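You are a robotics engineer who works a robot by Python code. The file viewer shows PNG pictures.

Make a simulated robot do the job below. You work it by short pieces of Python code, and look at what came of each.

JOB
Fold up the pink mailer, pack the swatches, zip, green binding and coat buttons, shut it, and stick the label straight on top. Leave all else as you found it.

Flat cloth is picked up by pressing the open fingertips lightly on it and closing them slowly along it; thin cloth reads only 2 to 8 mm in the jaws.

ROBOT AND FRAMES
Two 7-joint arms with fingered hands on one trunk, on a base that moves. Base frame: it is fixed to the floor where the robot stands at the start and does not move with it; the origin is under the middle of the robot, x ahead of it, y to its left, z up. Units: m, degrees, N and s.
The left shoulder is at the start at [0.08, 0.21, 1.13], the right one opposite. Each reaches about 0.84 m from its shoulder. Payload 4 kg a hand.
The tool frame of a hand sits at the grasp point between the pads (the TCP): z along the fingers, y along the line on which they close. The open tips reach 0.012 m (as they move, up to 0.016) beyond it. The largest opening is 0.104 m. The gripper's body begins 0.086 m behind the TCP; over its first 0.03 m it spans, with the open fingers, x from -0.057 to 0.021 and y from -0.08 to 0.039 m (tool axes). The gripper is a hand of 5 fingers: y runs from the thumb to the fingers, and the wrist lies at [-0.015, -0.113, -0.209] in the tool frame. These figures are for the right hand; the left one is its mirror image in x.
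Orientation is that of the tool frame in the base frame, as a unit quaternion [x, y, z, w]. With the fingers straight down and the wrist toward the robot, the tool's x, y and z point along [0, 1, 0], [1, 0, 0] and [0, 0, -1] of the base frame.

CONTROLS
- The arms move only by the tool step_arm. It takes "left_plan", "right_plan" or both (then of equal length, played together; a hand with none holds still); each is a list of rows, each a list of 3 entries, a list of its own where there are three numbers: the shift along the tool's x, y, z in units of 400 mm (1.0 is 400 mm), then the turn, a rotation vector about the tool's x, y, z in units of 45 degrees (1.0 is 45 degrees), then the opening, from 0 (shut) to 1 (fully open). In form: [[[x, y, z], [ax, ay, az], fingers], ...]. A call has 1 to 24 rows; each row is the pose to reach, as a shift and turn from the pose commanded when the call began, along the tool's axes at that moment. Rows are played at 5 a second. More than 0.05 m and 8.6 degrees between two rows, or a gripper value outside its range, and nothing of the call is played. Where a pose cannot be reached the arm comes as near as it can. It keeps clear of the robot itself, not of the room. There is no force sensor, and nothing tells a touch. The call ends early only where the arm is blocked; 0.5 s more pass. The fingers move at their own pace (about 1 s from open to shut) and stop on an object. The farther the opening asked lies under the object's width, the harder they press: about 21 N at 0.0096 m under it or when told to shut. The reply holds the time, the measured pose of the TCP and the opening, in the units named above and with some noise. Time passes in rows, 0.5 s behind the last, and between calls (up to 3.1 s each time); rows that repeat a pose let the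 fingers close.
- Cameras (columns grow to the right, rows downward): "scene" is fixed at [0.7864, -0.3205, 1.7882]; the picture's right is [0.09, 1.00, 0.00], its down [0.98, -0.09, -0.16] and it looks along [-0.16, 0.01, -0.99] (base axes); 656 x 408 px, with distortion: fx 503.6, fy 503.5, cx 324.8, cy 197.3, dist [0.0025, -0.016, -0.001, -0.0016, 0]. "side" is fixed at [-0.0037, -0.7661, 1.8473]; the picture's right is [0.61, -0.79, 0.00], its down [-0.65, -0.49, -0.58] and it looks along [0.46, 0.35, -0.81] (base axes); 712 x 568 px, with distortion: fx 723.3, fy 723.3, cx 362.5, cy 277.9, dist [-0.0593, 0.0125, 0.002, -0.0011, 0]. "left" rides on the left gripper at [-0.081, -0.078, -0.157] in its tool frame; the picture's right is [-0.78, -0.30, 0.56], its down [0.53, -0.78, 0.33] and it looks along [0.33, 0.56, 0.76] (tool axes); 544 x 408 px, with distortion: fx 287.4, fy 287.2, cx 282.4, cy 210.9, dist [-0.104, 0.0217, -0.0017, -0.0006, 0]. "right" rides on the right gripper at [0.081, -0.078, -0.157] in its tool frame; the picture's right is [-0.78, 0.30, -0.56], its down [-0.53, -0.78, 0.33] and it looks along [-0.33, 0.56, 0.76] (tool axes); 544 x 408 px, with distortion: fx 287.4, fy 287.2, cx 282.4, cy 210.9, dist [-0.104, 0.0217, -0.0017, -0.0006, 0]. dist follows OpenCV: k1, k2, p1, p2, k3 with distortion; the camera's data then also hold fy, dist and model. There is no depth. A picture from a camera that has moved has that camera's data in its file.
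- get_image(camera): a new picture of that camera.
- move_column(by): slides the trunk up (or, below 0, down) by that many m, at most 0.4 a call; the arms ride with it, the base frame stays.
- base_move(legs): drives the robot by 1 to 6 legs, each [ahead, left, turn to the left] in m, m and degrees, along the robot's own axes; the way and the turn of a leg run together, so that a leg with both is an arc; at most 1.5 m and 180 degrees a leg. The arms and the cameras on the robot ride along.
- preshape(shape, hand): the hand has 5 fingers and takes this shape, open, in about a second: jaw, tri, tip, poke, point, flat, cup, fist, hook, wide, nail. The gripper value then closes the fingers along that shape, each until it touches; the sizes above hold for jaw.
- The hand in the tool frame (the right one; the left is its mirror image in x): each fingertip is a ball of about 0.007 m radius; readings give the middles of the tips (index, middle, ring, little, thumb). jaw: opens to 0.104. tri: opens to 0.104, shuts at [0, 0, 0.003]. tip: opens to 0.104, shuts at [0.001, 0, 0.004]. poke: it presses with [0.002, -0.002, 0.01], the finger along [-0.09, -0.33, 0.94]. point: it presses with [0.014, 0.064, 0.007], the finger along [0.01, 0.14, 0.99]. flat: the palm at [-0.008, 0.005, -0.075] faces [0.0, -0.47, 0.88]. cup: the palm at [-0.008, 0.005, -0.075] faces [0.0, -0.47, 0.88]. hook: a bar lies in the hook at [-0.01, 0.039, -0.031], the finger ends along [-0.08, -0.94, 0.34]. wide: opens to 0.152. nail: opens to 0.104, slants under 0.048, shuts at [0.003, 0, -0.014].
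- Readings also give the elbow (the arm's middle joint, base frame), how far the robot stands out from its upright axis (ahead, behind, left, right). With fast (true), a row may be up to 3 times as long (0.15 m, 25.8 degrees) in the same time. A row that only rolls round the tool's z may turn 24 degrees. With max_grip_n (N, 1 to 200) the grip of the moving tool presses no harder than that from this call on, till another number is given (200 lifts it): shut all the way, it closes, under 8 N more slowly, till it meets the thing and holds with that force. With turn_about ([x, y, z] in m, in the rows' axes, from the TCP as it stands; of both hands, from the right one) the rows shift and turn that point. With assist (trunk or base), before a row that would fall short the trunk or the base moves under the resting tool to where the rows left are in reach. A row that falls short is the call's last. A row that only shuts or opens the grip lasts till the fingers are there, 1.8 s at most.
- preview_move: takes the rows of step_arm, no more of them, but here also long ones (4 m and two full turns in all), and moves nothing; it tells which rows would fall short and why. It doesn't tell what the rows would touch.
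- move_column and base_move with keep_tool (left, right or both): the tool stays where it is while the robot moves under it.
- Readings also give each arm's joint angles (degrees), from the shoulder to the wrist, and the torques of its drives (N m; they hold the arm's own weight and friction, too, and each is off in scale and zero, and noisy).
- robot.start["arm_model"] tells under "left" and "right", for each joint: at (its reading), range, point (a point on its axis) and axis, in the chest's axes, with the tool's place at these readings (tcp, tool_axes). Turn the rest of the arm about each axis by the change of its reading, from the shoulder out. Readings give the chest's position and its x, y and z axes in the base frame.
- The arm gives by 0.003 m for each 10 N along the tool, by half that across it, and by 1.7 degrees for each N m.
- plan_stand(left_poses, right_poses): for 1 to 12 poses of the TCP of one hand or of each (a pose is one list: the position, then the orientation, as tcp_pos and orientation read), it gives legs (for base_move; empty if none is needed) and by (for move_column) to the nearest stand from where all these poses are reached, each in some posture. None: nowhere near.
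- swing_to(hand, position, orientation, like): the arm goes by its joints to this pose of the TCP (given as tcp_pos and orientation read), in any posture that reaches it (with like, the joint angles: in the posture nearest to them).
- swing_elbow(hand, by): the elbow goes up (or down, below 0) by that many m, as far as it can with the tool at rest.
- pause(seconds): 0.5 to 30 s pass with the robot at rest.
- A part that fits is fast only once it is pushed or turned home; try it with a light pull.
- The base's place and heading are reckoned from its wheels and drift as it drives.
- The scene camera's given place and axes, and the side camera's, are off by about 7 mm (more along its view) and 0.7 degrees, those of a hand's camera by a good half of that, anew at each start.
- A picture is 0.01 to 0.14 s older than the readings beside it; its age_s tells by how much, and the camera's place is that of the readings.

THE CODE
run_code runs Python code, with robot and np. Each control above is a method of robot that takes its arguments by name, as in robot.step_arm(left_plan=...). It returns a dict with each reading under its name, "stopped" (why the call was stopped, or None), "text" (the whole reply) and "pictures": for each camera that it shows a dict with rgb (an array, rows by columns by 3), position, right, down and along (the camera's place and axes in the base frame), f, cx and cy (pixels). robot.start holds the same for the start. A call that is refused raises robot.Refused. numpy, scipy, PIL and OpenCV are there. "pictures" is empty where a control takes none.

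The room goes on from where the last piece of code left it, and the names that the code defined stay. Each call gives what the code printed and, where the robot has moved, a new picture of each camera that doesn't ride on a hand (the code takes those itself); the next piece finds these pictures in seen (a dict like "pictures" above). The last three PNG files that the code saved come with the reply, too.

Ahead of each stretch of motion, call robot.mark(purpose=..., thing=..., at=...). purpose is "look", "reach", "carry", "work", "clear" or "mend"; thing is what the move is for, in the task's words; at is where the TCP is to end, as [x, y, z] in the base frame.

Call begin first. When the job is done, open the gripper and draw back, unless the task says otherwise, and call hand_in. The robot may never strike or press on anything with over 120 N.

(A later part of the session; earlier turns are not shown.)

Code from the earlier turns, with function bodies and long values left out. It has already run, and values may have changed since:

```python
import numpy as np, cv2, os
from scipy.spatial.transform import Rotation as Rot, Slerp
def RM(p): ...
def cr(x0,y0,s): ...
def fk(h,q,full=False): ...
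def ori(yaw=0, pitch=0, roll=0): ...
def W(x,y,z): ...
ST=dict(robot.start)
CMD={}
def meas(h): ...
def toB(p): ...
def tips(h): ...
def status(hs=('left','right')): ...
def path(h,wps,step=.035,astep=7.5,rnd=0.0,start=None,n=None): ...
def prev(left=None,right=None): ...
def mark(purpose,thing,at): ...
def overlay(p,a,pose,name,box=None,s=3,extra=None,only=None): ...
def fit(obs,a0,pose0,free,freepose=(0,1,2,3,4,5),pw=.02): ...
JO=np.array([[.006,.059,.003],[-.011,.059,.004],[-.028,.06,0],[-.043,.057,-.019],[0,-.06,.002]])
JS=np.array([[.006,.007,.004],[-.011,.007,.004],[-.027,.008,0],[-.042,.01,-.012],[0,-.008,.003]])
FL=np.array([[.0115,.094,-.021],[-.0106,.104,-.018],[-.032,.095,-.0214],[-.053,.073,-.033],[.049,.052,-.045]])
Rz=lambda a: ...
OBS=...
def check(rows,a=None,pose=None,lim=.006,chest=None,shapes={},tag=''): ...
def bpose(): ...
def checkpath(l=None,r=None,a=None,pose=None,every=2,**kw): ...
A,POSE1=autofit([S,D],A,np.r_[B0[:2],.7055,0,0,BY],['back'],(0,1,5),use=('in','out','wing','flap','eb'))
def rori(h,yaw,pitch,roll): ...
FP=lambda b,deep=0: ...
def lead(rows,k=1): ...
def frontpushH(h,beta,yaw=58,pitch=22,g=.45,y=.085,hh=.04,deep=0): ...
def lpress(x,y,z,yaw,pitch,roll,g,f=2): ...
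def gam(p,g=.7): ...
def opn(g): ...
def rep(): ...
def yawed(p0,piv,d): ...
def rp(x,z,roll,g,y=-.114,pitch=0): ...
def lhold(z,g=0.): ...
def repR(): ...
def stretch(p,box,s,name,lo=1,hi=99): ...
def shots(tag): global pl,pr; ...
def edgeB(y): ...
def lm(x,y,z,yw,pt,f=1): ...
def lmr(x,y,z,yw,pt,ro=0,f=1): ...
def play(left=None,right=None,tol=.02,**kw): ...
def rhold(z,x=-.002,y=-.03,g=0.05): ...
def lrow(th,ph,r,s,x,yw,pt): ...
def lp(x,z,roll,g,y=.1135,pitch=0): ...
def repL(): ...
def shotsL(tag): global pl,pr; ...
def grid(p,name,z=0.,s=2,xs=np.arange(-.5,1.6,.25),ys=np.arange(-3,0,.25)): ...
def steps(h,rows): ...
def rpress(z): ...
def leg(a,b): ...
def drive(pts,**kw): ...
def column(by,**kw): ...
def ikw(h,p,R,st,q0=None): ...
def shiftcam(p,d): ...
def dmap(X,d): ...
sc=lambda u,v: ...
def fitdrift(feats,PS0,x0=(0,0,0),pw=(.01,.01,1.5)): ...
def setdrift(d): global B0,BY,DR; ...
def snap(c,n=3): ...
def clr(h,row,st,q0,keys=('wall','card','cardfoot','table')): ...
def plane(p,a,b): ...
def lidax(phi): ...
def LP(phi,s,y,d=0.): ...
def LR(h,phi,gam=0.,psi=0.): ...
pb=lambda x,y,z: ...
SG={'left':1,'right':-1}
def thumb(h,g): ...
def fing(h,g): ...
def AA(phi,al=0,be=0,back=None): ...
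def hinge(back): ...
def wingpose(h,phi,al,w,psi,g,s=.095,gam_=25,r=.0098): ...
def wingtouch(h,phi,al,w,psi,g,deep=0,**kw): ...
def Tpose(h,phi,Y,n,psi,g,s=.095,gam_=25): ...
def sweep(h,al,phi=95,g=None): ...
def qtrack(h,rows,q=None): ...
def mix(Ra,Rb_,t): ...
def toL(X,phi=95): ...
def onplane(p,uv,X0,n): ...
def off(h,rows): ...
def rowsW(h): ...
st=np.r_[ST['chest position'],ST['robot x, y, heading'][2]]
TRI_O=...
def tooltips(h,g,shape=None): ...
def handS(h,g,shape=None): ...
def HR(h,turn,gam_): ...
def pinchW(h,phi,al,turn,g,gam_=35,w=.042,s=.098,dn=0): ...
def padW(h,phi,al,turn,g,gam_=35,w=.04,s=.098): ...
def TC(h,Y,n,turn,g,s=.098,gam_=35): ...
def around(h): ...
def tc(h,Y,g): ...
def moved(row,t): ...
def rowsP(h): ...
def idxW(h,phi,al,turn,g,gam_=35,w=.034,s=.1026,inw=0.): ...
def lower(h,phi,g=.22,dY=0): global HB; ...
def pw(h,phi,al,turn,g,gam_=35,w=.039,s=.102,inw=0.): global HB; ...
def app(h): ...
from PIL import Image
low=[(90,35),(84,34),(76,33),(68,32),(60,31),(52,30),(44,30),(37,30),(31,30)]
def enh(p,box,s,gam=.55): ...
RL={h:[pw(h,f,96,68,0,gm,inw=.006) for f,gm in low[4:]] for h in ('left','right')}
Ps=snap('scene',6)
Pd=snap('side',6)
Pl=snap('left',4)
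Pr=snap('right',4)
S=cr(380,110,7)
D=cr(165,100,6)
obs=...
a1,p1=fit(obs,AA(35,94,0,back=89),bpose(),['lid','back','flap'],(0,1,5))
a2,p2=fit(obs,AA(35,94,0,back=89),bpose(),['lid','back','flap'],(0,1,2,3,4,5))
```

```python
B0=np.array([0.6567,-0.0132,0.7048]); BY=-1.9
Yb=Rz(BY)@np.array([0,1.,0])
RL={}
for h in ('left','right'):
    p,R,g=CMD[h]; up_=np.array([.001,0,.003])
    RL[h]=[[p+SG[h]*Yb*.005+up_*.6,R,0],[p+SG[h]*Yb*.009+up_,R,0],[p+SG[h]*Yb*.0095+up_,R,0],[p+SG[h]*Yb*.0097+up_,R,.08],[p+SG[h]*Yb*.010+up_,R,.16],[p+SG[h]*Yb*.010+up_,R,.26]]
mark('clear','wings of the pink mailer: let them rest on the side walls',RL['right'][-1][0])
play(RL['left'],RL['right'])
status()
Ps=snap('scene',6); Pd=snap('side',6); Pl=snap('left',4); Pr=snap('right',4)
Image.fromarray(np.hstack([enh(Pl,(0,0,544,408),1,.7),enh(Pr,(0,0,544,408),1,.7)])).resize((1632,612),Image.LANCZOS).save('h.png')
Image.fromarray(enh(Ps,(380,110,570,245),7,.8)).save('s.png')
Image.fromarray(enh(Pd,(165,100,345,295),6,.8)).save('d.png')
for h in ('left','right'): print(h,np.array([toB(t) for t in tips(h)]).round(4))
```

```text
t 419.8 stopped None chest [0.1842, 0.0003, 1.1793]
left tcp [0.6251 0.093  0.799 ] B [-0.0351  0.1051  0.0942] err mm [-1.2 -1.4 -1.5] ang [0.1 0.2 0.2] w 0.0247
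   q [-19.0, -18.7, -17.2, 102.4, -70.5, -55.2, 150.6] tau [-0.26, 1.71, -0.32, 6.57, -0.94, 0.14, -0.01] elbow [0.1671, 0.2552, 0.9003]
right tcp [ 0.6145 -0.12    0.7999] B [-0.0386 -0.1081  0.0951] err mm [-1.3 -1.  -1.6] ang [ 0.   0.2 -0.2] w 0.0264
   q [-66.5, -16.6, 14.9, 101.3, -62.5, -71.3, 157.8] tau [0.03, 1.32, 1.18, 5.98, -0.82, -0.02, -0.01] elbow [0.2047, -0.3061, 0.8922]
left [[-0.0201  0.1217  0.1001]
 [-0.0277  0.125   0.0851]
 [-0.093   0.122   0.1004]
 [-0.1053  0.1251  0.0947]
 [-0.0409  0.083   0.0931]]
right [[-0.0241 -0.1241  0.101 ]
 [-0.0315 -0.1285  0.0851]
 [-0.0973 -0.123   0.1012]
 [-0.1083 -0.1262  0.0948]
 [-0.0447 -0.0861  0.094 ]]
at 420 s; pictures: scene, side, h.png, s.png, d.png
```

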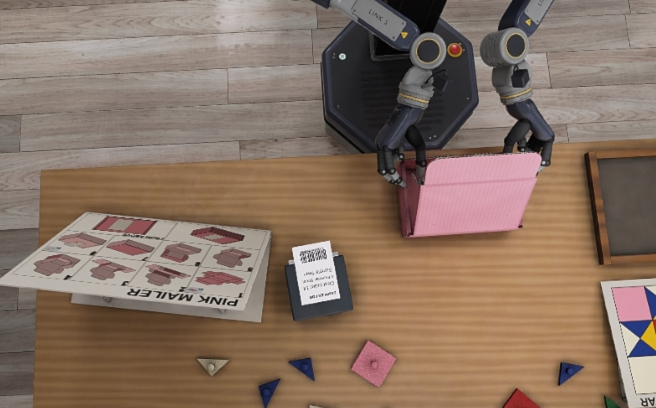

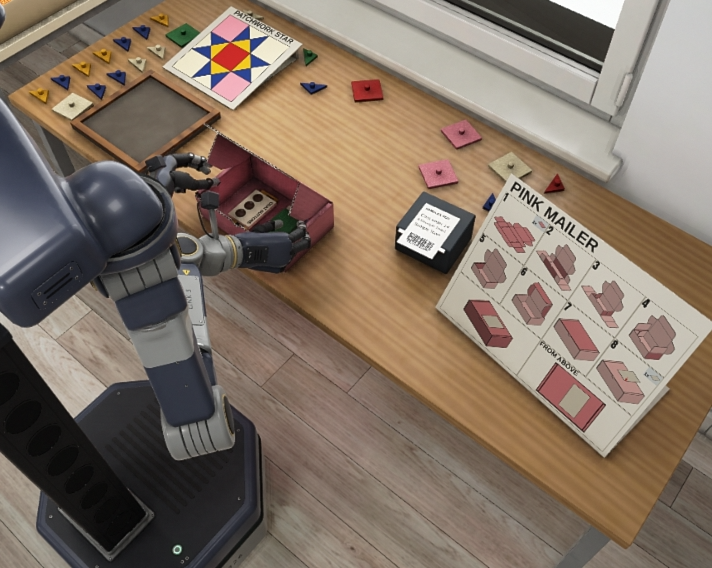

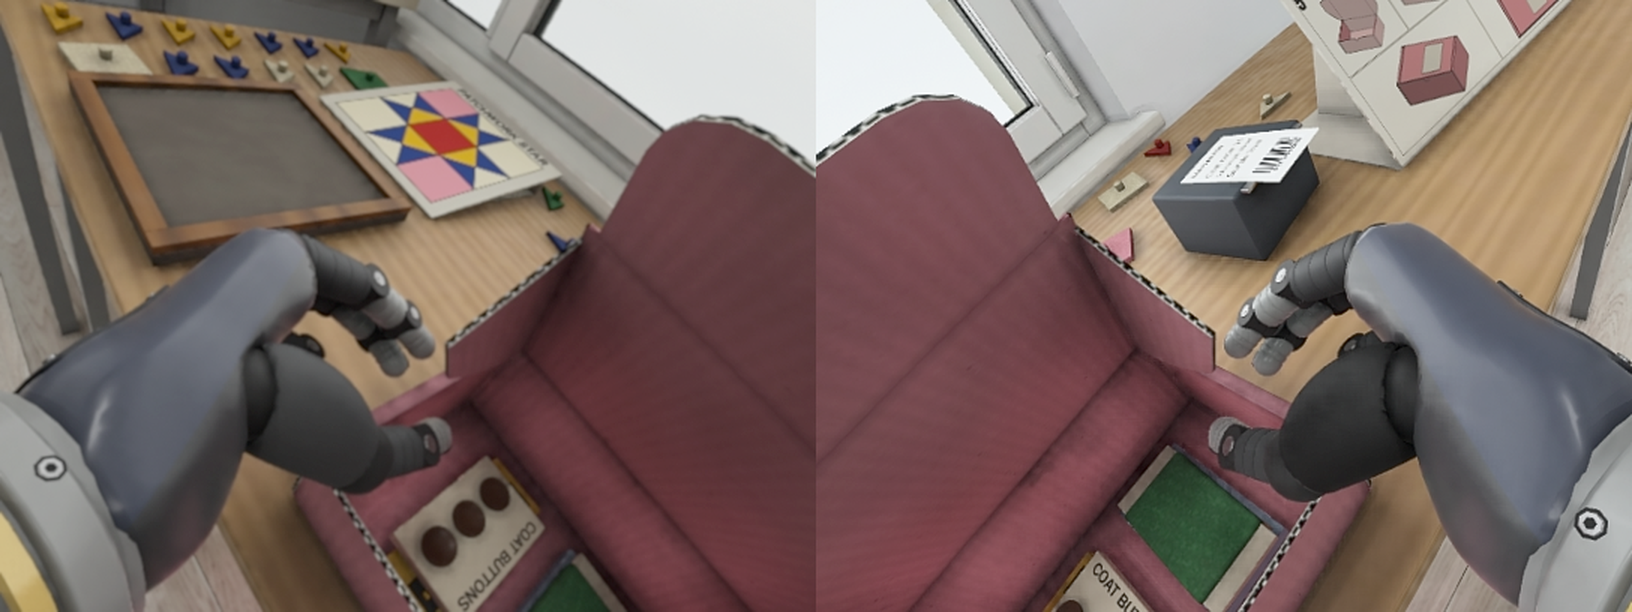

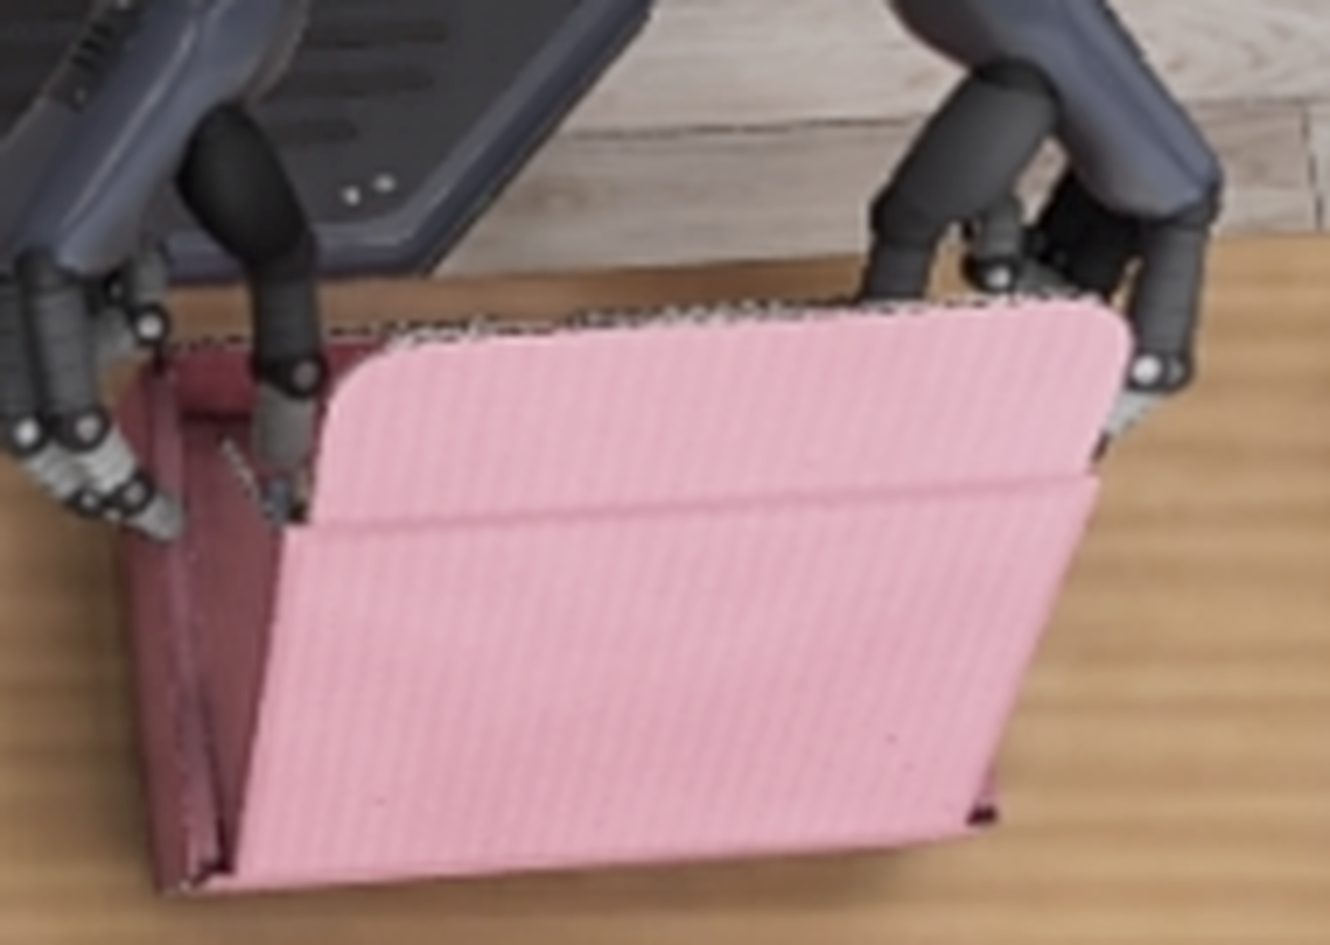

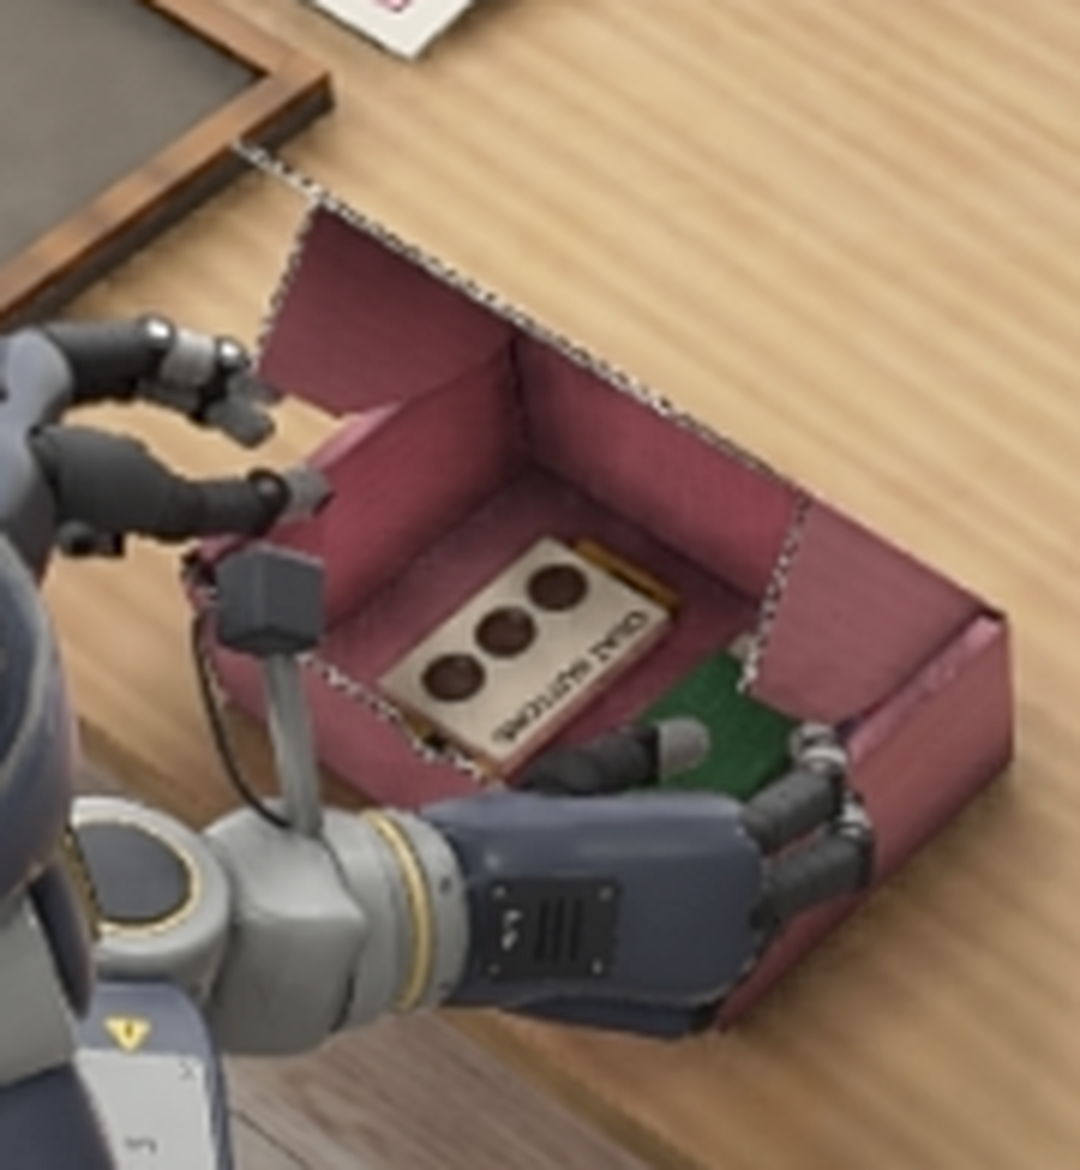

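```python
S=cr(380,110,7); D=cr(165,100,6)
obs=[(Ps,S(286,529),('lid',.29,-.104)),(Ps,S(1101,474),('lid',.29,.104)),
(Ps,S(235,877),('lid',.147,-.104)),(Ps,S(970,827),('lid',.147,.104)),
(Ps,S(160,892),('base',.076,-.119)),(Ps,S(158,352),('front',-.145,-.1133)),
(Ps,S(410,340),('flap',.356,-.075)),(Ps,S(1070,302),('flap',.356,.08)),
(Pd,D(1012,757),('base',.076,-.117)),(Pd,D(810,496),('lid',.29,-.104)),(Pd,D(318,205),('lid',.29,.104)),(Pd,D(982,604),('lid',.147,-.104)),
(Pd,D(744,686),('wingR',.261,-.166)),(Ps,S(228,442),('wingR',.261,-.166))]
a1,p1=fit(obs,AA(53,90,0,back=88),bpose(),['lid','back','flap','wingR'],(0,1,5))
print(180-a1['back']-a1['lid'])
overlay(Pr,a1,p1,'r.png',None,2,only=['lid','flap','wing','rib','front','back'])
overlay(Pl,a1,p1,'l.png',None,2,only=['lid','flap','wing','rib','front','back'])
print(FL); print(OBS.keys())
```

```text
{'lid': np.float64(35.7), 'back': np.float64(88.1), 'flap': np.float64(-2.7), 'wingR': np.float64(88.1)} [ 0.6564 -0.0182  0.7048  0.      0.     -2.0866] res [0.2 1.6 0.4 1.8 1.6 0.6 3.7 0.5 0.6 1.8 2.3 0.8 0.7 0.3]
56.19580109152855
[[ 0.0115  0.094  -0.021 ]
 [-0.0106  0.104  -0.018 ]
 [-0.032   0.095  -0.0214]
 [-0.053   0.073  -0.033 ]
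 [ 0.049   0.052  -0.045 ]]
dict_keys(['table', 'dispenser', 'card', 'frame', 'label', 'bar', 'wall', 'cardfoot'])
at 420 s; pictures: r.png, l.png
```

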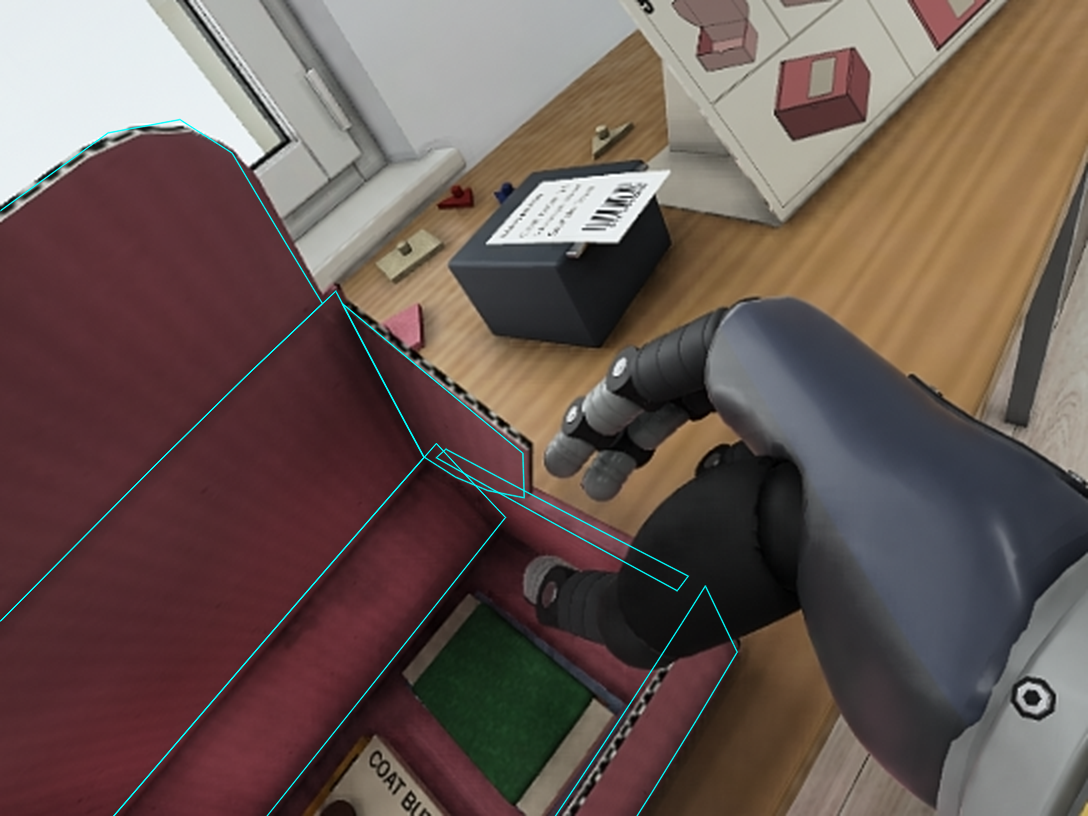

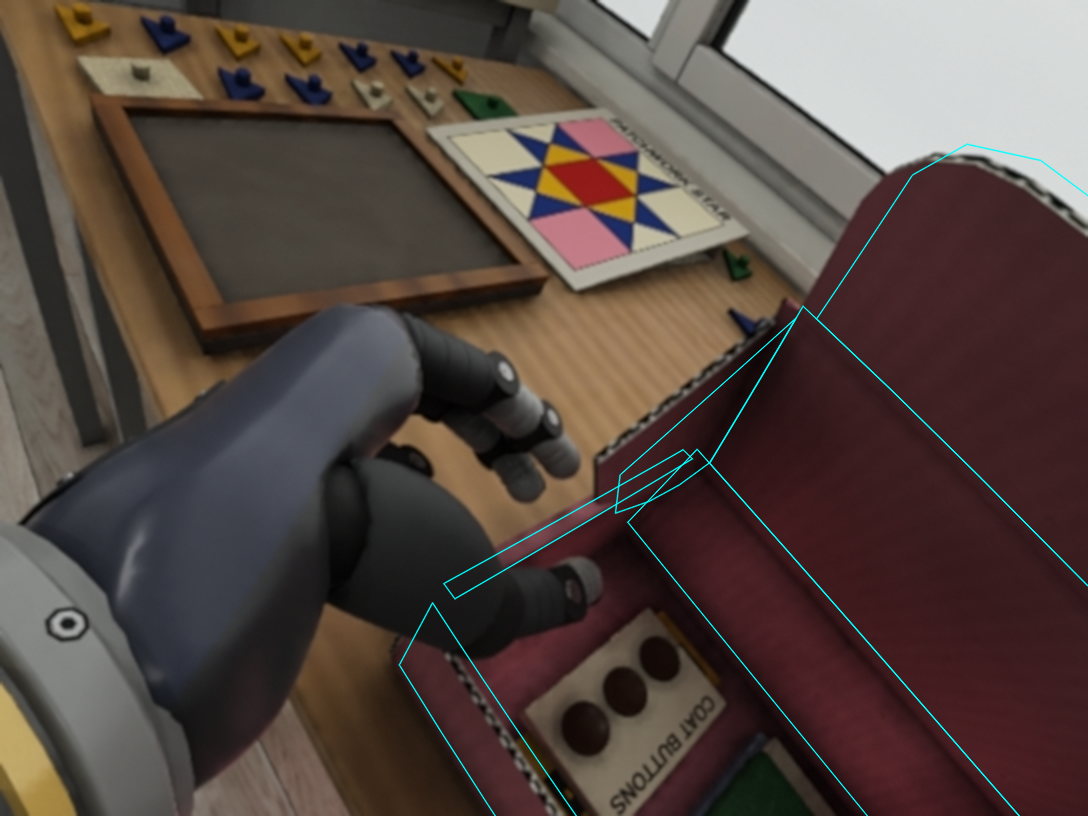

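```python
B0=np.array([0.6564,-0.0175,0.7048]); BY=-2.1; A['back']=88.1; HB=hinge(88.1); PH=56.2
print(st, TRI_O, JO, JS)
for h in ('left','right'):
    p,R=meas(h); print(h,((tips(h)-p)@R).round(4))
for k,o in OBS.items(): print(k,[np.round(x,3).tolist() if np.ndim(x)<2 else 'R' for x in o])
print(robot.start['arm_model']['right'])
```

```text
[ 0.1858 -0.0001  1.1783 -2.2   ] [[ 0.0101  0.0581  0.0032]
 [-0.009   0.0596  0.0041]
 [-0.0246 -0.0067 -0.064 ]
 [-0.0371 -0.0068 -0.0686]
 [ 0.0004 -0.059   0.0025]] [[ 0.006  0.059  0.003]
 [-0.011  0.059  0.004]
 [-0.028  0.06   0.   ]
 [-0.043  0.057 -0.019]
 [ 0.    -0.06   0.002]] [[ 0.006  0.007  0.004]
 [-0.011  0.007  0.004]
 [-0.027  0.008  0.   ]
 [-0.042  0.01  -0.012]
 [ 0.    -0.008  0.003]]
left [[-0.0088  0.0211  0.0035]
 [ 0.0083  0.0212  0.0038]
 [ 0.0248 -0.0068 -0.0549]
 [ 0.036  -0.0087 -0.0629]
 [-0.0007 -0.0226  0.0033]]
right [[ 0.0091  0.0201  0.0038]
 [-0.0089  0.0216  0.0045]
 [-0.0249 -0.0071 -0.055 ]
 [-0.0362 -0.008  -0.0617]
 [ 0.0001 -0.0227  0.0025]]
table [[0.87, 0.009, 0.685], [0.325, 0.92, 0.017], 'R']
dispenser [[0.813, -0.325, 0.74], [0.056, 0.06, 0.038], 'R']
card [[0.716, -0.625, 0.835], [0.153, 0.203, 0.004], 'R']
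frame [[0.722, 0.402, 0.713], [0.125, 0.125, 0.013], 'R']
label [[0.783, -0.328, 0.778], [0.058, 0.039, 0.002], 'R']
bar [[0.755, -0.329, 0.773], [0.005, 0.051, 0.005], 'R']
wall [[1.255, -0.898, 1.0], [0.05, 1.5, 1.0], 'R']
cardfoot [[0.739, -0.644, 0.76], [0.095, 0.14, 0.06], 'R']
{'at': [-0.02, 19.77, 1.78, 129.22, 0.57, -111.94, -1.46], 'range': [[-107.0, 107.0], [-66.0, 124.0], [-147.0, 147.0], [2.0, 147.0], [-164.0, 164.0], [-115.0, 115.0], [-172.0, 172.0]], 'point': [[0.0775, -0.2101, 0.0702], [0.0777, -0.2101, 0.0002], [0.1083, -0.21, -0.0844], [0.161, -0.2094, -0.2887], [0.1931, -0.2113, -0.196], [0.2977, -0.2162, -0.021], [0.34, -0.2162, -0.0768]], 'axis': [[0.002, 0.0, -1.0], [0.0003, -1.0, 0.0], [0.3402, 0.0002, -0.9403], [-0.0289, -0.9995, -0.0106], [0.5131, -0.0239, 0.858], [-0.0204, -0.9997, -0.0157], [0.6043, 0.0002, -0.7968]], 'slides': [False, False, False, False, False, False, False], 'tcp': [0.4118, -0.2011, -0.2299], 'tool_axes': [[0.0, 1.0, 0.0003], [1.0, 0.0, 0.0031], [0.0031, 0.0003, -1.0]]}
at 420 s; pictures: none, as the robot has not moved
```

```python
fdir=np.array([0,.88,.47]); fdir/=np.linalg.norm(fdir); pn=np.array([0,-.47,.88]); pn/=np.linalg.norm(pn)
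def FP(phi,be,r=.066,y=0.,d=0.):
    u,Y,n=lidax(phi-be); return LP(phi,.143,y)+r*u+d*n
def RF(up_,yaw=33): return rori('right',yaw,28,up_)
CE=(FL[1]+FL[2])/2-.015*fdir+.0075*pn
YP=.02
def edgeRow(phi,be,up_,yaw=33,off=0.):
    R=RF(up_,yaw); return [FP(phi,be,.066,YP,.0014)-R@(CE+off*pn),R,1.]
def faceRow(phi,be,up_,r,yaw=33,off=0.):
    R=RF(up_,yaw); n=lidax(phi-be)[2]; p=FP(phi,be,r,YP,.0014+.007+off)-R@((FL[1]+FL[2])/2)
    d=max(-(R@(FL[i]-(FL[1]+FL[2])/2))@n for i in range(4)); return [p+d*n,R,1.]
seq=[(56,0,0),(53,10,6),(50,24,14),(48,38,22),(46,52,25),(44,66,25)]
seq2=[(42,78,25,.050),(40,90,25,.048),(37,100,24,.047),(32,104,22,.046),(27,104,20,.045),(23,102,16,.045)]
rows=[edgeRow(*s) for s in seq]+[faceRow(*s) for s in seq2]
Lst=[W(.096,YP+.005,.042),rori('left',93,15,0),1.]
for s,r in zip(seq+seq2,rows):
    print(s,toB(r[0]).round(3),toB(FP(s[0],s[1])).round(3),ikw('right',r[0],r[1],st,np.array([0,20,0,100,0,30,0.]))[0].round(0))
    check({'right':r,'left':Lst},AA(s[0],88,s[1]),bpose(),shapes={'right':'flat'})
print(ikw('left',Lst[0],Lst[1],st,np.array([0,50,0,60,0,-70,0.])))
```

```text
(56, 0, 0) [-0.102  0.003  0.188] [-0.039 -0.     0.244] [-17. -19. -14. 129.   0. -46.  -5.]
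 r/flap:littleTip-0,ring+1,little+1,middle+1 | l/back:index-5,indexTip-4,thumb+5 | l/lid:index-4,thumb+5 | hands indexTip-cam 110
(53, 10, 6) [-0.114  0.003  0.168] [-0.056 -0.     0.23 ] [-18. -28. -15. 126.  -4. -29.  -7.]
 r/flap:littleTip-0,ring+1,little+1,middle+1 | l/back:index-5,indexTip-4,thumb+5 | l/lid:index-4,thumb+5 | hands middleTip-cam 113
(50, 24, 14) [-0.122  0.003  0.14 ] [-0.073 -0.     0.209] [-16. -34. -16. 118.  -8.  -8.  -8.]
 r/flap:littleTip-0,ring+1,little+1,middle+1 | l/back:index-5,indexTip-4,thumb+5 | l/lid:index-4,thumb+5 | hands middleTip-cam 115
(48, 38, 22) [-0.121  0.003  0.113] [-0.082 -0.     0.189] [-14. -35. -16. 108. -10.  10. -11.]
 r/flap:littleTip-1,ring+1,little+1,middle+1 | l/back:index-5,indexTip-4,thumb+5 | l/lid:index-4,thumb+5 | hands middleTip-cam 117
(46, 52, 25) [-0.122  0.003  0.09 ] [-0.087  0.     0.167] [-13. -34. -16. 101. -10.  18. -13.]
 r/flap:littleTip-1,ring+1,little+1,middle+1 | l/back:index-5,indexTip-4,thumb+5 | l/lid:index-4,thumb+5 | hands middleTip-cam 118
(44, 66, 25) [-0.121  0.003  0.068] [-0.086 -0.     0.146] [-12. -32. -16.  96. -10.  22. -13.]
 r/flap:littleTip-2,ringTip-1,middleTip-0,ring+0 | l/back:index-5,indexTip-4,thumb+5 | l/lid:index-4,thumb+5 | hands middleTip-cam 118
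(42, 78, 25, 0.05) [-0.117 -0.005  0.054] [-0.081 -0.     0.128] [-14. -31. -13.  93. -10.  24. -11.]
 r/flap:ringTip-2,littleTip-0,middleTip-0,ring+2 | l/back:index-5,indexTip-4,thumb+5 | l/lid:index-4,thumb+5 | hands middleTip-cam 124
(40, 90, 25, 0.048) [-0.113 -0.005  0.041] [-0.074 -0.     0.112] [-14. -30. -13.  90. -10.  25. -11.]
 r/flap:ringTip-2,middleTip+1,littleTip+2,ring+5 | l/back:index-5,indexTip-4,thumb+5 | l/lid:index-4,thumb+5 | hands middleTip-cam 124
(37, 100, 24, 0.047) [-0.111 -0.005  0.03 ] [-0.066 -0.     0.098] [-14. -28. -13.  87. -10.  26. -10.]
 r/flap:ringTip-2,middleTip+1,littleTip+4 | l/back:index-5,indexTip-4,thumb+5 | l/lid:index-4,thumb+5 | hands middleTip-cam 126
(32, 104, 22, 0.046) [-0.115 -0.005  0.018] [-0.063 -0.     0.084] [-14. -28. -13.  86. -10.  25. -10.]
 r/flap:ringTip-2,middleTip+2,littleTip+5 | l/back:index-5,indexTip-4,thumb+5 | l/lid:index-4,thumb+6 | hands middleTip-cam 131
(27, 104, 20, 0.045) [-0.12  -0.005  0.008] [-0.064  0.     0.072] [-14. -28. -13.  86.  -9.  24.  -9.]
 r/flap:ringTip-2,middleTip+2,littleTip+6 | l/back:index-5,indexTip-4,thumb+5 | l/lid:index-4,thumb+6 | hands ringTip-index 136
(23, 102, 16, 0.045) [-0.129 -0.005  0.002] [-0.066 -0.     0.062] [-15. -29. -13.  88.  -9.  20.  -8.]
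 r/front:littleTip+4 | r/flap:ringTip-2,middleTip+2 | l/back:index-5,indexTip-4,thumb+5 | l/lid:index-3,thumb+6 | hands ringTip-index 139
(array([  -6.,   50.,   15.,   27.,   41.,  -84., -103.]), np.float64(0.0), np.float64(0.0), array([0.48, 0.17, 0.97]))
at 420 s; pictures: none, as the robot has not moved
```

```python
YAWF=36
seq=[(56,0,4),(53,10,9),(50,24,16),(48,38,22),(46,52,25),(44,66,25)]
e0=edgeRow(56,0,4,YAWF); Xb=Rz(BY)@np.array([1.,0,0]); Yb=Rz(BY)@np.array([0,1.,0]); Zb=np.array([0,0,1.])
P0=[e0[0]-.005*Xb+.046*Zb,RF(8,YAWF),1.]
pR,RR,_=CMD['right']; pL,RLf,_=CMD['left']
Lst=[W(.1015,YP+.005,.042),rori('left',86,15,0),1.]
rw=[(W(-.075,-.125,.118),RR,.26),(W(-.115,-.11,.17),mix(RR,P0[1],.3),.3),(W(-.125,-.05,.21),mix(RR,P0[1],.75),.5),(P0[0],P0[1],.7)]
lw=[(W(-.05,.16,.112),RLf,.26),(W(0,.215,.135),rori('left',0,42,0),.4),(W(.09,.19,.135),rori('left',48,28,0),.7),(W(.122,.08,.105),rori('left',80,18,0),1.),(W(.116,YP+.012,.062),Lst[1],1.),(Lst[0]+.004*Xb,Lst[1],1.)]
l=path('left',lw,rnd=.8); r=path('right',rw,rnd=.8)
print(len(l),len(r))
n=max(len(l),len(r)); l=path('left',lw,rnd=.8,n=n); r=path('right',rw,rnd=.8,n=n)
for a_,b_ in zip(qtrack('left',l),qtrack('right',r)): print(a_,b_)
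checkpath(l,r,AA(56,88,0),bpose(),every=2,lim=.012)
check({'left':Lst,'right':P0},AA(56,88,0),bpose(),shapes={'right':'flat'},lim=.03)
```

```text
26 16
[-19, -24, -12, 108, -69, -50, 148] [-67, -20, 13, 105, -62, -74, 158]
[-19, -27, -8, 110, -68, -46, 144] [-67, -23, 11, 109, -62, -76, 159]
[-20, -27, -5, 111, -68, -43, 138] [-68, -26, 10, 112, -63, -76, 158]
[-21, -27, -2, 110, -69, -40, 132] [-69, -28, 10, 113, -65, -76, 155]
[-22, -27, 1, 110, -70, -37, 126] [-70, -30, 9, 115, -66, -76, 153]
[-24, -27, 4, 110, -70, -33, 119] [-72, -32, 9, 117, -68, -75, 150]
[-25, -27, 7, 110, -69, -30, 113] [-73, -34, 8, 118, -69, -75, 148]
[-27, -27, 11, 110, -68, -27, 106] [-74, -37, 8, 120, -70, -74, 145]
[-30, -27, 15, 110, -66, -24, 98] [-75, -38, 8, 122, -71, -73, 142]
[-34, -28, 20, 110, -63, -21, 90] [-76, -40, 8, 123, -72, -72, 139]
[-40, -28, 26, 110, -59, -19, 82] [-77, -41, 9, 124, -72, -70, 136]
[-47, -29, 32, 110, -55, -19, 74] [-79, -42, 9, 125, -72, -69, 132]
[-64, -35, 45, 109, -44, -18, 70] [-80, -43, 10, 126, -72, -67, 129]
[-80, -43, 55, 107, -35, -15, 71] [-81, -43, 11, 127, -72, -65, 125]
[-90, -51, 60, 103, -29, -11, 74] [-82, -44, 13, 127, -71, -63, 121]
[-99, -59, 63, 99, -24, -4, 78] [-84, -45, 14, 129, -70, -61, 117]
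[-105, -65, 64, 93, -22, 4, 81] [-85, -45, 16, 130, -68, -60, 112]
[-106, -52, 83, 86, -75, 27, 119] [-87, -46, 17, 131, -66, -58, 108]
[-106, -45, 90, 85, -79, 36, 114] [-89, -47, 20, 132, -63, -56, 103]
[-106, -42, 90, 85, -80, 37, 109] [-91, -47, 22, 133, -59, -55, 97]
[-106, -39, 90, 86, -82, 38, 105] [-94, -47, 26, 133, -55, -54, 91]
[-106, -35, 90, 87, -86, 39, 102] [-98, -46, 31, 134, -49, -53, 85]
[-106, -31, 90, 88, -90, 40, 98] [-103, -46, 36, 134, -43, -53, 78]
[-106, -26, 90, 88, -96, 41, 95] [-106, -46, 41, 134, -36, -52, 71]
[-106, -20, 90, 87, -103, 41, 92] [-106, -42, 45, 134, -28, -50, 59]
[-106, -15, 90, 85, -107, 42, 90] [-106, -38, 50, 134, -19, -49, 45]
0 hands wrist-wrist 82
2 hands wrist-wrist 129
4 hands cam-cam 159
6 hands cam-cam 163
8 hands cam-cam 175
10 hands cam-thumb 187
12 hands cam-thumb 198
14 hands cam-thumbTip 223
16 hands forearm-cam 229
18 hands cam-indexTip 257
20 hands cam-indexTip 228
22 hands cam-indexTip 193
24 hands cam-indexTip 148
25 l/back:thumb+7,index+10 | l/lid:thumb+8,cam+9,index+10 | l/wingL:cam+8 | hands cam-indexTip 132
 l/table:thumbTip+19 | l/base:thumbTip+24 | l/back:thumb+3,index+6,indexTip+8,thumbTip+10 | l/lid:thumb+4,index+6,cam+9,indexTip+15 | l/flap:cam+19 | l/ebL:thumb+24,thumbTip+29 | l/wingL:cam+7,thumb+16 | l/outL:thumb+28 | l/ribL:thumb+24 | l/inL:thumb+23,thumbTip+30 | hands forearm-indexTip 138
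at 420 s; pictures: none, as the robot has not moved
```

```python
def fkw(h,q):
    p,R=fk(h,q); hd=Rz(st[3]); return hd@p+st[:3],hd@R
qL1=ikw('left',Lst[0],Lst[1],st,np.array([0,50,0,60,0,-70,0.]))[0]; qR1=ikw('right',P0[0],P0[1],st,np.array([-20,-20,-10,125,0,-40,0.]))[0]
print(qL1.round(),qR1.round())
wr=lambda h,p,R:p+R@np.array([-.015*(1 if h=='right' else -1),-.113,-.209])
for h,q1 in (('left',qL1),('right',qR1)):
    q0=np.array(ST[h+'_joint angles'])
    for t in np.linspace(0,1,9):
        p,R=fkw(h,q0+(q1-q0)*t); print(h,round(t,2),toB(p).round(3),'z',R[:,2].round(2),'y',R[:,1].round(2),'wr',wr(h,p,R).round(2))
```

```text
[ -6.  46.  12.  34.  44. -81. -96.] [-24. -20.  -8. 134.   3. -43. -10.]
left 0.0 [-0.036  0.11   0.096] z [ 0.79 -0.36 -0.5 ] y [0.42 0.91 0.  ] wr [0.41 0.07 0.89]
left 0.12 [-0.019  0.129  0.026] z [ 0.55 -0.23 -0.8 ] y [0.54 0.83 0.13] wr [0.46 0.07 0.87]
left 0.25 [-0.014  0.143 -0.03 ] z [ 0.23 -0.1  -0.97] y [0.72 0.69 0.1 ] wr [0.51 0.08 0.86]
left 0.38 [-0.015  0.146 -0.065] z [-0.09 -0.01 -1.  ] y [ 0.88  0.47 -0.09] wr [0.56 0.09 0.86]
left 0.5 [-0.014  0.138 -0.079] z [-0.33  0.06 -0.94] y [ 0.93  0.16 -0.32] wr [0.61 0.11 0.86]
left 0.62 [-0.004  0.12  -0.074] z [-0.44  0.11 -0.89] y [ 0.86 -0.24 -0.45] wr [0.66 0.12 0.87]
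left 0.75 [ 0.02   0.095 -0.053] z [-0.4   0.1  -0.91] y [ 0.67 -0.65 -0.37] wr [0.7  0.14 0.88]
left 0.88 [ 0.056  0.062 -0.015] z [-0.25 -0.01 -0.97] y [ 0.38 -0.92 -0.09] wr [0.74 0.15 0.9 ]
left 1.0 [0.103 0.027 0.044] z [ 0.01 -0.26 -0.97] y [ 0.04 -0.97  0.26] wr [0.77 0.17 0.92]
right 0.0 [-0.037 -0.104  0.096] z [ 0.82  0.28 -0.5 ] y [ 0.33 -0.95  0.  ] wr [ 0.4  -0.07  0.89]
right 0.12 [-0.05  -0.089  0.084] z [ 0.67  0.33 -0.67] y [ 0.49 -0.87  0.06] wr [ 0.4  -0.08  0.91]
right 0.25 [-0.065 -0.071  0.081] z [ 0.51  0.36 -0.78] y [ 0.66 -0.74  0.08] wr [ 0.4  -0.09  0.93]
right 0.38 [-0.079 -0.053  0.087] z [ 0.37  0.38 -0.85] y [ 0.82 -0.56  0.11] wr [ 0.4  -0.09  0.95]
right 0.5 [-0.092 -0.036  0.101] z [ 0.27  0.37 -0.89] y [ 0.93 -0.34  0.15] wr [ 0.4  -0.1   0.97]
right 0.62 [-0.101 -0.021  0.124] z [ 0.24  0.34 -0.91] y [ 0.97 -0.1   0.22] wr [ 0.39 -0.11  0.99]
right 0.75 [-0.107 -0.01   0.153] z [ 0.27  0.31 -0.91] y [0.94 0.13 0.33] wr [ 0.39 -0.12  1.01]
right 0.88 [-0.108 -0.002  0.189] z [ 0.36  0.29 -0.89] y [0.83 0.33 0.45] wr [ 0.39 -0.13  1.03]
right 1.0 [-0.106  0.001  0.23 ] z [ 0.5   0.27 -0.82] y [0.66 0.49 0.56] wr [ 0.38 -0.14  1.04]
at 420 s; pictures: none, as the robot has not moved
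```

```python
def atW(h,w,R): return np.array(w)-R@np.array([-.015*(1 if h=='right' else -1),-.113,-.209])
qR0=np.array(ST['right_joint angles']); RJ=lambda t:fkw('right',qR0+(qR1-qR0)*t)[1]
rw=[(W(-.062,-.118,.112),RR,.26),(atW('right',(.385,-.13,.955),RJ(.25)),RJ(.25),.3),(atW('right',(.385,-.15,1.005),RJ(.55)),RJ(.55),.4),(atW('right',(.378,-.15,1.04),RJ(.8)),RJ(.8),.55),(P0[0],P0[1],.7)]
lw=[(W(-.045,.15,.108),RLf,.26),(W(-.02,.2,.11),ori(45,12,-22),.35),(W(.04,.215,.115),ori(0,6,-12),.5),(W(.115,.16,.115),ori(-48,12,-3),.8),(W(.128,.07,.095),rori('left',80,17,0),1.),(W(.118,YP+.012,.06),Lst[1],1.),(Lst[0]+.004*Xb,Lst[1],1.)]
l=path('left',lw,rnd=.8,astep=8); r=path('right',rw,rnd=.8)
print(len(l),len(r))
n=len(l); r=path('right',rw,rnd=.8,n=n-3); r=r+[r[-1]]*3
for a_,b_,x,y in zip(qtrack('left',l),qtrack('right',r),l,r): print(a_,b_,toB(x[0]).round(3),toB(y[0]).round(3))
checkpath(l,r,AA(56,88,0),bpose(),every=2,lim=.015)
print(steps('left',l),steps('right',r))
```

```text
25 18
[-18, -23, -12, 107, -68, -50, 148] [-67, -20, 13, 106, -62, -74, 158] [-0.041  0.14   0.105] [-0.054 -0.113  0.107]
[-19, -24, -8, 111, -61, -49, 135] [-67, -23, 13, 110, -60, -73, 153] [-0.041  0.157  0.108] [-0.064 -0.117  0.111]
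[-20, -21, -5, 113, -53, -53, 120] [-68, -25, 14, 112, -56, -71, 146] [-0.036  0.167  0.109] [-0.067 -0.117  0.11 ]
[-20, -18, -2, 114, -46, -57, 106] [-68, -26, 16, 114, -52, -69, 139] [-0.031  0.177  0.109] [-0.07  -0.116  0.109]
[-20, -15, 0, 114, -42, -61, 94] [-69, -27, 18, 116, -47, -68, 131] [-0.027  0.187  0.109] [-0.073 -0.116  0.108]
[-20, -11, 1, 113, -39, -66, 82] [-70, -28, 21, 118, -43, -67, 123] [-0.021  0.196  0.11 ] [-0.077 -0.115  0.107]
[-19, -9, 4, 113, -33, -64, 70] [-71, -29, 23, 120, -39, -67, 116] [-0.013  0.202  0.111] [-0.08  -0.111  0.109]
[-17, -8, 8, 113, -23, -61, 56] [-73, -30, 24, 121, -36, -65, 110] [-0.004  0.204  0.111] [-0.085 -0.105  0.113]
[-15, -5, 12, 112, -13, -60, 40] [-75, -31, 26, 123, -33, -64, 104] [0.006 0.207 0.112] [-0.089 -0.099  0.119]
[-13, -2, 15, 110, -3, -61, 25] [-77, -32, 28, 125, -30, -63, 98] [0.016 0.209 0.113] [-0.094 -0.092  0.124]
[-10, 3, 17, 107, 6, -64, 10] [-79, -33, 31, 126, -26, -62, 92] [0.026 0.212 0.114] [-0.098 -0.086  0.129]
[-7, 8, 18, 104, 12, -69, -2] [-82, -34, 34, 128, -21, -62, 85] [0.036 0.213 0.115] [-0.103 -0.079  0.135]
[-5, 11, 18, 100, 17, -71, -12] [-85, -34, 36, 129, -19, -62, 80] [0.047 0.209 0.115] [-0.106 -0.072  0.142]
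[-3, 14, 18, 96, 22, -72, -21] [-87, -36, 37, 130, -18, -61, 76] [0.06  0.201 0.115] [-0.109 -0.065  0.152]
[-2, 18, 17, 92, 26, -73, -30] [-90, -36, 39, 131, -18, -59, 72] [0.072 0.191 0.115] [-0.111 -0.057  0.163]
[-1, 21, 16, 87, 30, -75, -39] [-92, -37, 41, 133, -16, -58, 68] [0.084 0.182 0.115] [-0.113 -0.049  0.174]
[1, 25, 15, 81, 33, -77, -47] [-95, -38, 43, 134, -15, -57, 63] [0.097 0.173 0.115] [-0.115 -0.041  0.184]
[2, 29, 14, 75, 35, -79, -55] [-98, -39, 45, 134, -14, -56, 59] [0.109 0.164 0.115] [-0.115 -0.033  0.194]
[2, 33, 13, 70, 38, -80, -62] [-100, -39, 46, 134, -16, -55, 56] [0.116 0.149 0.112] [-0.112 -0.025  0.203]
[2, 36, 12, 63, 41, -82, -69] [-103, -39, 47, 134, -18, -53, 53] [0.12  0.129 0.108] [-0.109 -0.016  0.212]
[1, 39, 11, 57, 44, -83, -76] [-105, -39, 49, 134, -19, -52, 50] [0.123 0.108 0.103] [-0.106 -0.008  0.221]
[1, 43, 10, 48, 46, -84, -83] [-106, -38, 50, 134, -19, -49, 45] [0.126 0.087 0.099] [-0.102 -0.     0.23 ]
[0, 47, 9, 39, 47, -84, -91] [-106, -38, 50, 134, -19, -49, 45] [0.125 0.065 0.088] [-0.102 -0.     0.23 ]
[-3, 49, 8, 34, 47, -82, -94] [-106, -38, 50, 134, -19, -49, 45] [0.119 0.042 0.067] [-0.102 -0.     0.23 ]
[-5, 47, 8, 32, 47, -80, -96] [-106, -38, 50, 134, -19, -49, 45] [0.106 0.025 0.042] [-0.102 -0.     0.23 ]
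0 hands wrist-wrist 81
2 hands wrist-wrist 129
4 hands wrist-cam 147
6 hands wrist-cam 153
8 hands cam-cam 176
10 hands cam-cam 199
12 hands cam-cam 220
14 hands cam-index 208
16 hands cam-index 191
18 hands cam-indexTip 176
20 hands cam-indexTip 154
22 hands cam-indexTip 149
24 l/back:thumb+7,index+10,indexTip+12,thumbTip+14 | l/lid:thumb+8,cam+9,index+10 | l/wingL:cam+8 | hands cam-indexTip 132
(np.float64(0.033), np.float64(7.9)) (np.float64(0.022), np.float64(5.8))
at 420 s; pictures: none, as the robot has not moved
```

```python
rw=[(W(-.06,-.118,.114),RR,.26),(W(-.082,-.125,.135),RJ(.06),.4)]
r=path('right',rw,rnd=.8,n=6)
qs=qtrack('right',r); print(qs[-1])
qa=np.array(qs[-1],float)
sw=[[*fkw('right',qa+(qR1-qa)*t),.4] for t in np.linspace(0,1,9)]
for x in sw: print(toB(x[0]).round(3),end=' '); check({'right':x,'left':Lst},AA(56,88,0),bpose(),lim=.03) if 0 else check({'right':x},AA(56,88,0),bpose(),lim=.03)
l=path('left',lw,rnd=.8,astep=8.4); print(len(l),steps('left',l))
prev(l,r)
```

```text
[-67, -27, 12, 118, -57, -77, 146]
[-0.081 -0.129  0.137]  
[-0.094 -0.108  0.12 ]  r/wingR:indexTip+29
[-0.107 -0.085  0.113]  
[-0.118 -0.063  0.114]  
[-0.125 -0.043  0.124]  
[-0.128 -0.025  0.141]  
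[-0.125 -0.012  0.165]  
[-0.117 -0.003  0.195]  
[-0.106  0.001  0.23 ]  
24 (np.float64(0.033), np.float64(8.3))
left every row is in reach
left fingertips at the last pose, as now bent (base frame): [[0.753, -0.018, 0.747], [0.77, -0.016, 0.747], [0.786, 0.026, 0.797], [0.797, 0.03, 0.803], [0.761, 0.024, 0.737]]
right every row is in reach
right fingertips at the last pose, as now bent (base frame): [[0.585, -0.156, 0.843], [0.576, -0.161, 0.829], [0.512, -0.158, 0.85], [0.501, -0.162, 0.845], [0.563, -0.12, 0.835]]
at 420 s; pictures: scene, side
```

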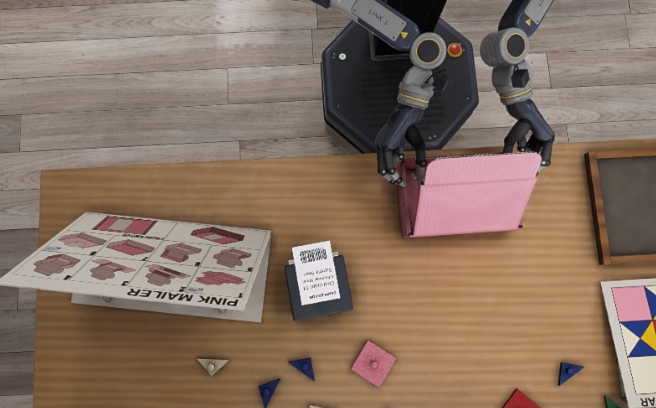

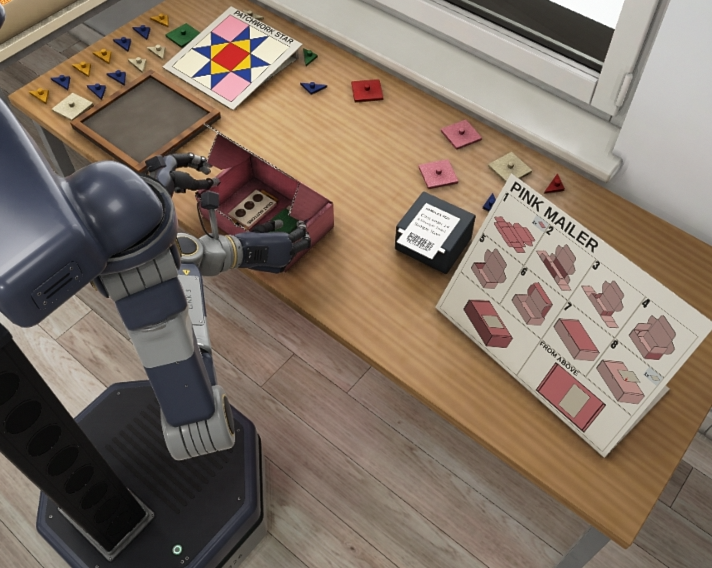

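```python
Lst=[W(.1005,YP+.008,.044),rori('left',86,17,-3),1.]
check({'left':Lst},AA(56,88,0),bpose(),lim=.02)
lw=[(W(-.045,.15,.108),RLf,.26),(W(-.02,.2,.11),ori(45,12,-22),.35),(W(.04,.215,.115),ori(0,6,-12),.5),(W(.115,.16,.115),ori(-48,12,-3),.8),(W(.128,.07,.095),rori('left',80,18,-2),1.),(W(.12,YP+.014,.06),Lst[1],1.),(Lst[0]+.008*Xb,Lst[1],1.)]
l=path('left',lw,rnd=.8,astep=8.4,n=24); print(steps('left',l),max(np.degrees(Rot.from_matrix(x[1]@RLf.T).magnitude()) for x in l))
mark('reach','back wall of the pink mailer: left hand as a stop behind it',l[-1][0])
play(l,r)
status()
print(np.array([toB(t) for t in tips('left')]).round(4))
```

```text
l/table:thumbTip+20 | l/back:thumb+3,index+7,thumbTip+8,indexTip+8 | l/lid:thumb+4,index+8,indexTip+12,cam+17 | l/wingL:thumb+14,cam+16
(np.float64(0.033), np.float64(8.3)) 148.07686843730286
t 425.2 stopped None chest [0.1861, 0.0001, 1.1796]
left tcp [0.762  0.0069 0.7478] B [0.1046 0.0283 0.043 ] err mm [-3.9  0.4 -1. ] ang [-0.1  0.1  0.2] w 0.0981
   q [-3.1, 48.4, 7.5, 28.5, 49.1, -81.0, -96.3] tau [-0.12, 14.54, 0.62, 6.13, 1.07, -0.25, 0.09] elbow [0.4814, 0.1851, 0.9675]
right tcp [ 0.5695 -0.1406  0.8387] B [-0.0823 -0.1262  0.1339] err mm [-0.4 -1.2 -1.1] ang [-0.1  0.   0. ] w 0.0406
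   q [-67.8, -27.0, 11.6, 117.5, -57.2, -77.4, 147.4] tau [0.28, -0.28, 1.75, 5.73, -0.77, 0.08, -0.06] elbow [0.1857, -0.3527, 0.9221]
[[ 0.1005 -0.0282  0.057 ]
 [ 0.118  -0.0283  0.0556]
 [ 0.1304  0.0526  0.0922]
 [ 0.1416  0.0576  0.0987]
 [ 0.1     0.0846  0.0236]]
at 426 s; pictures: scene, side
```

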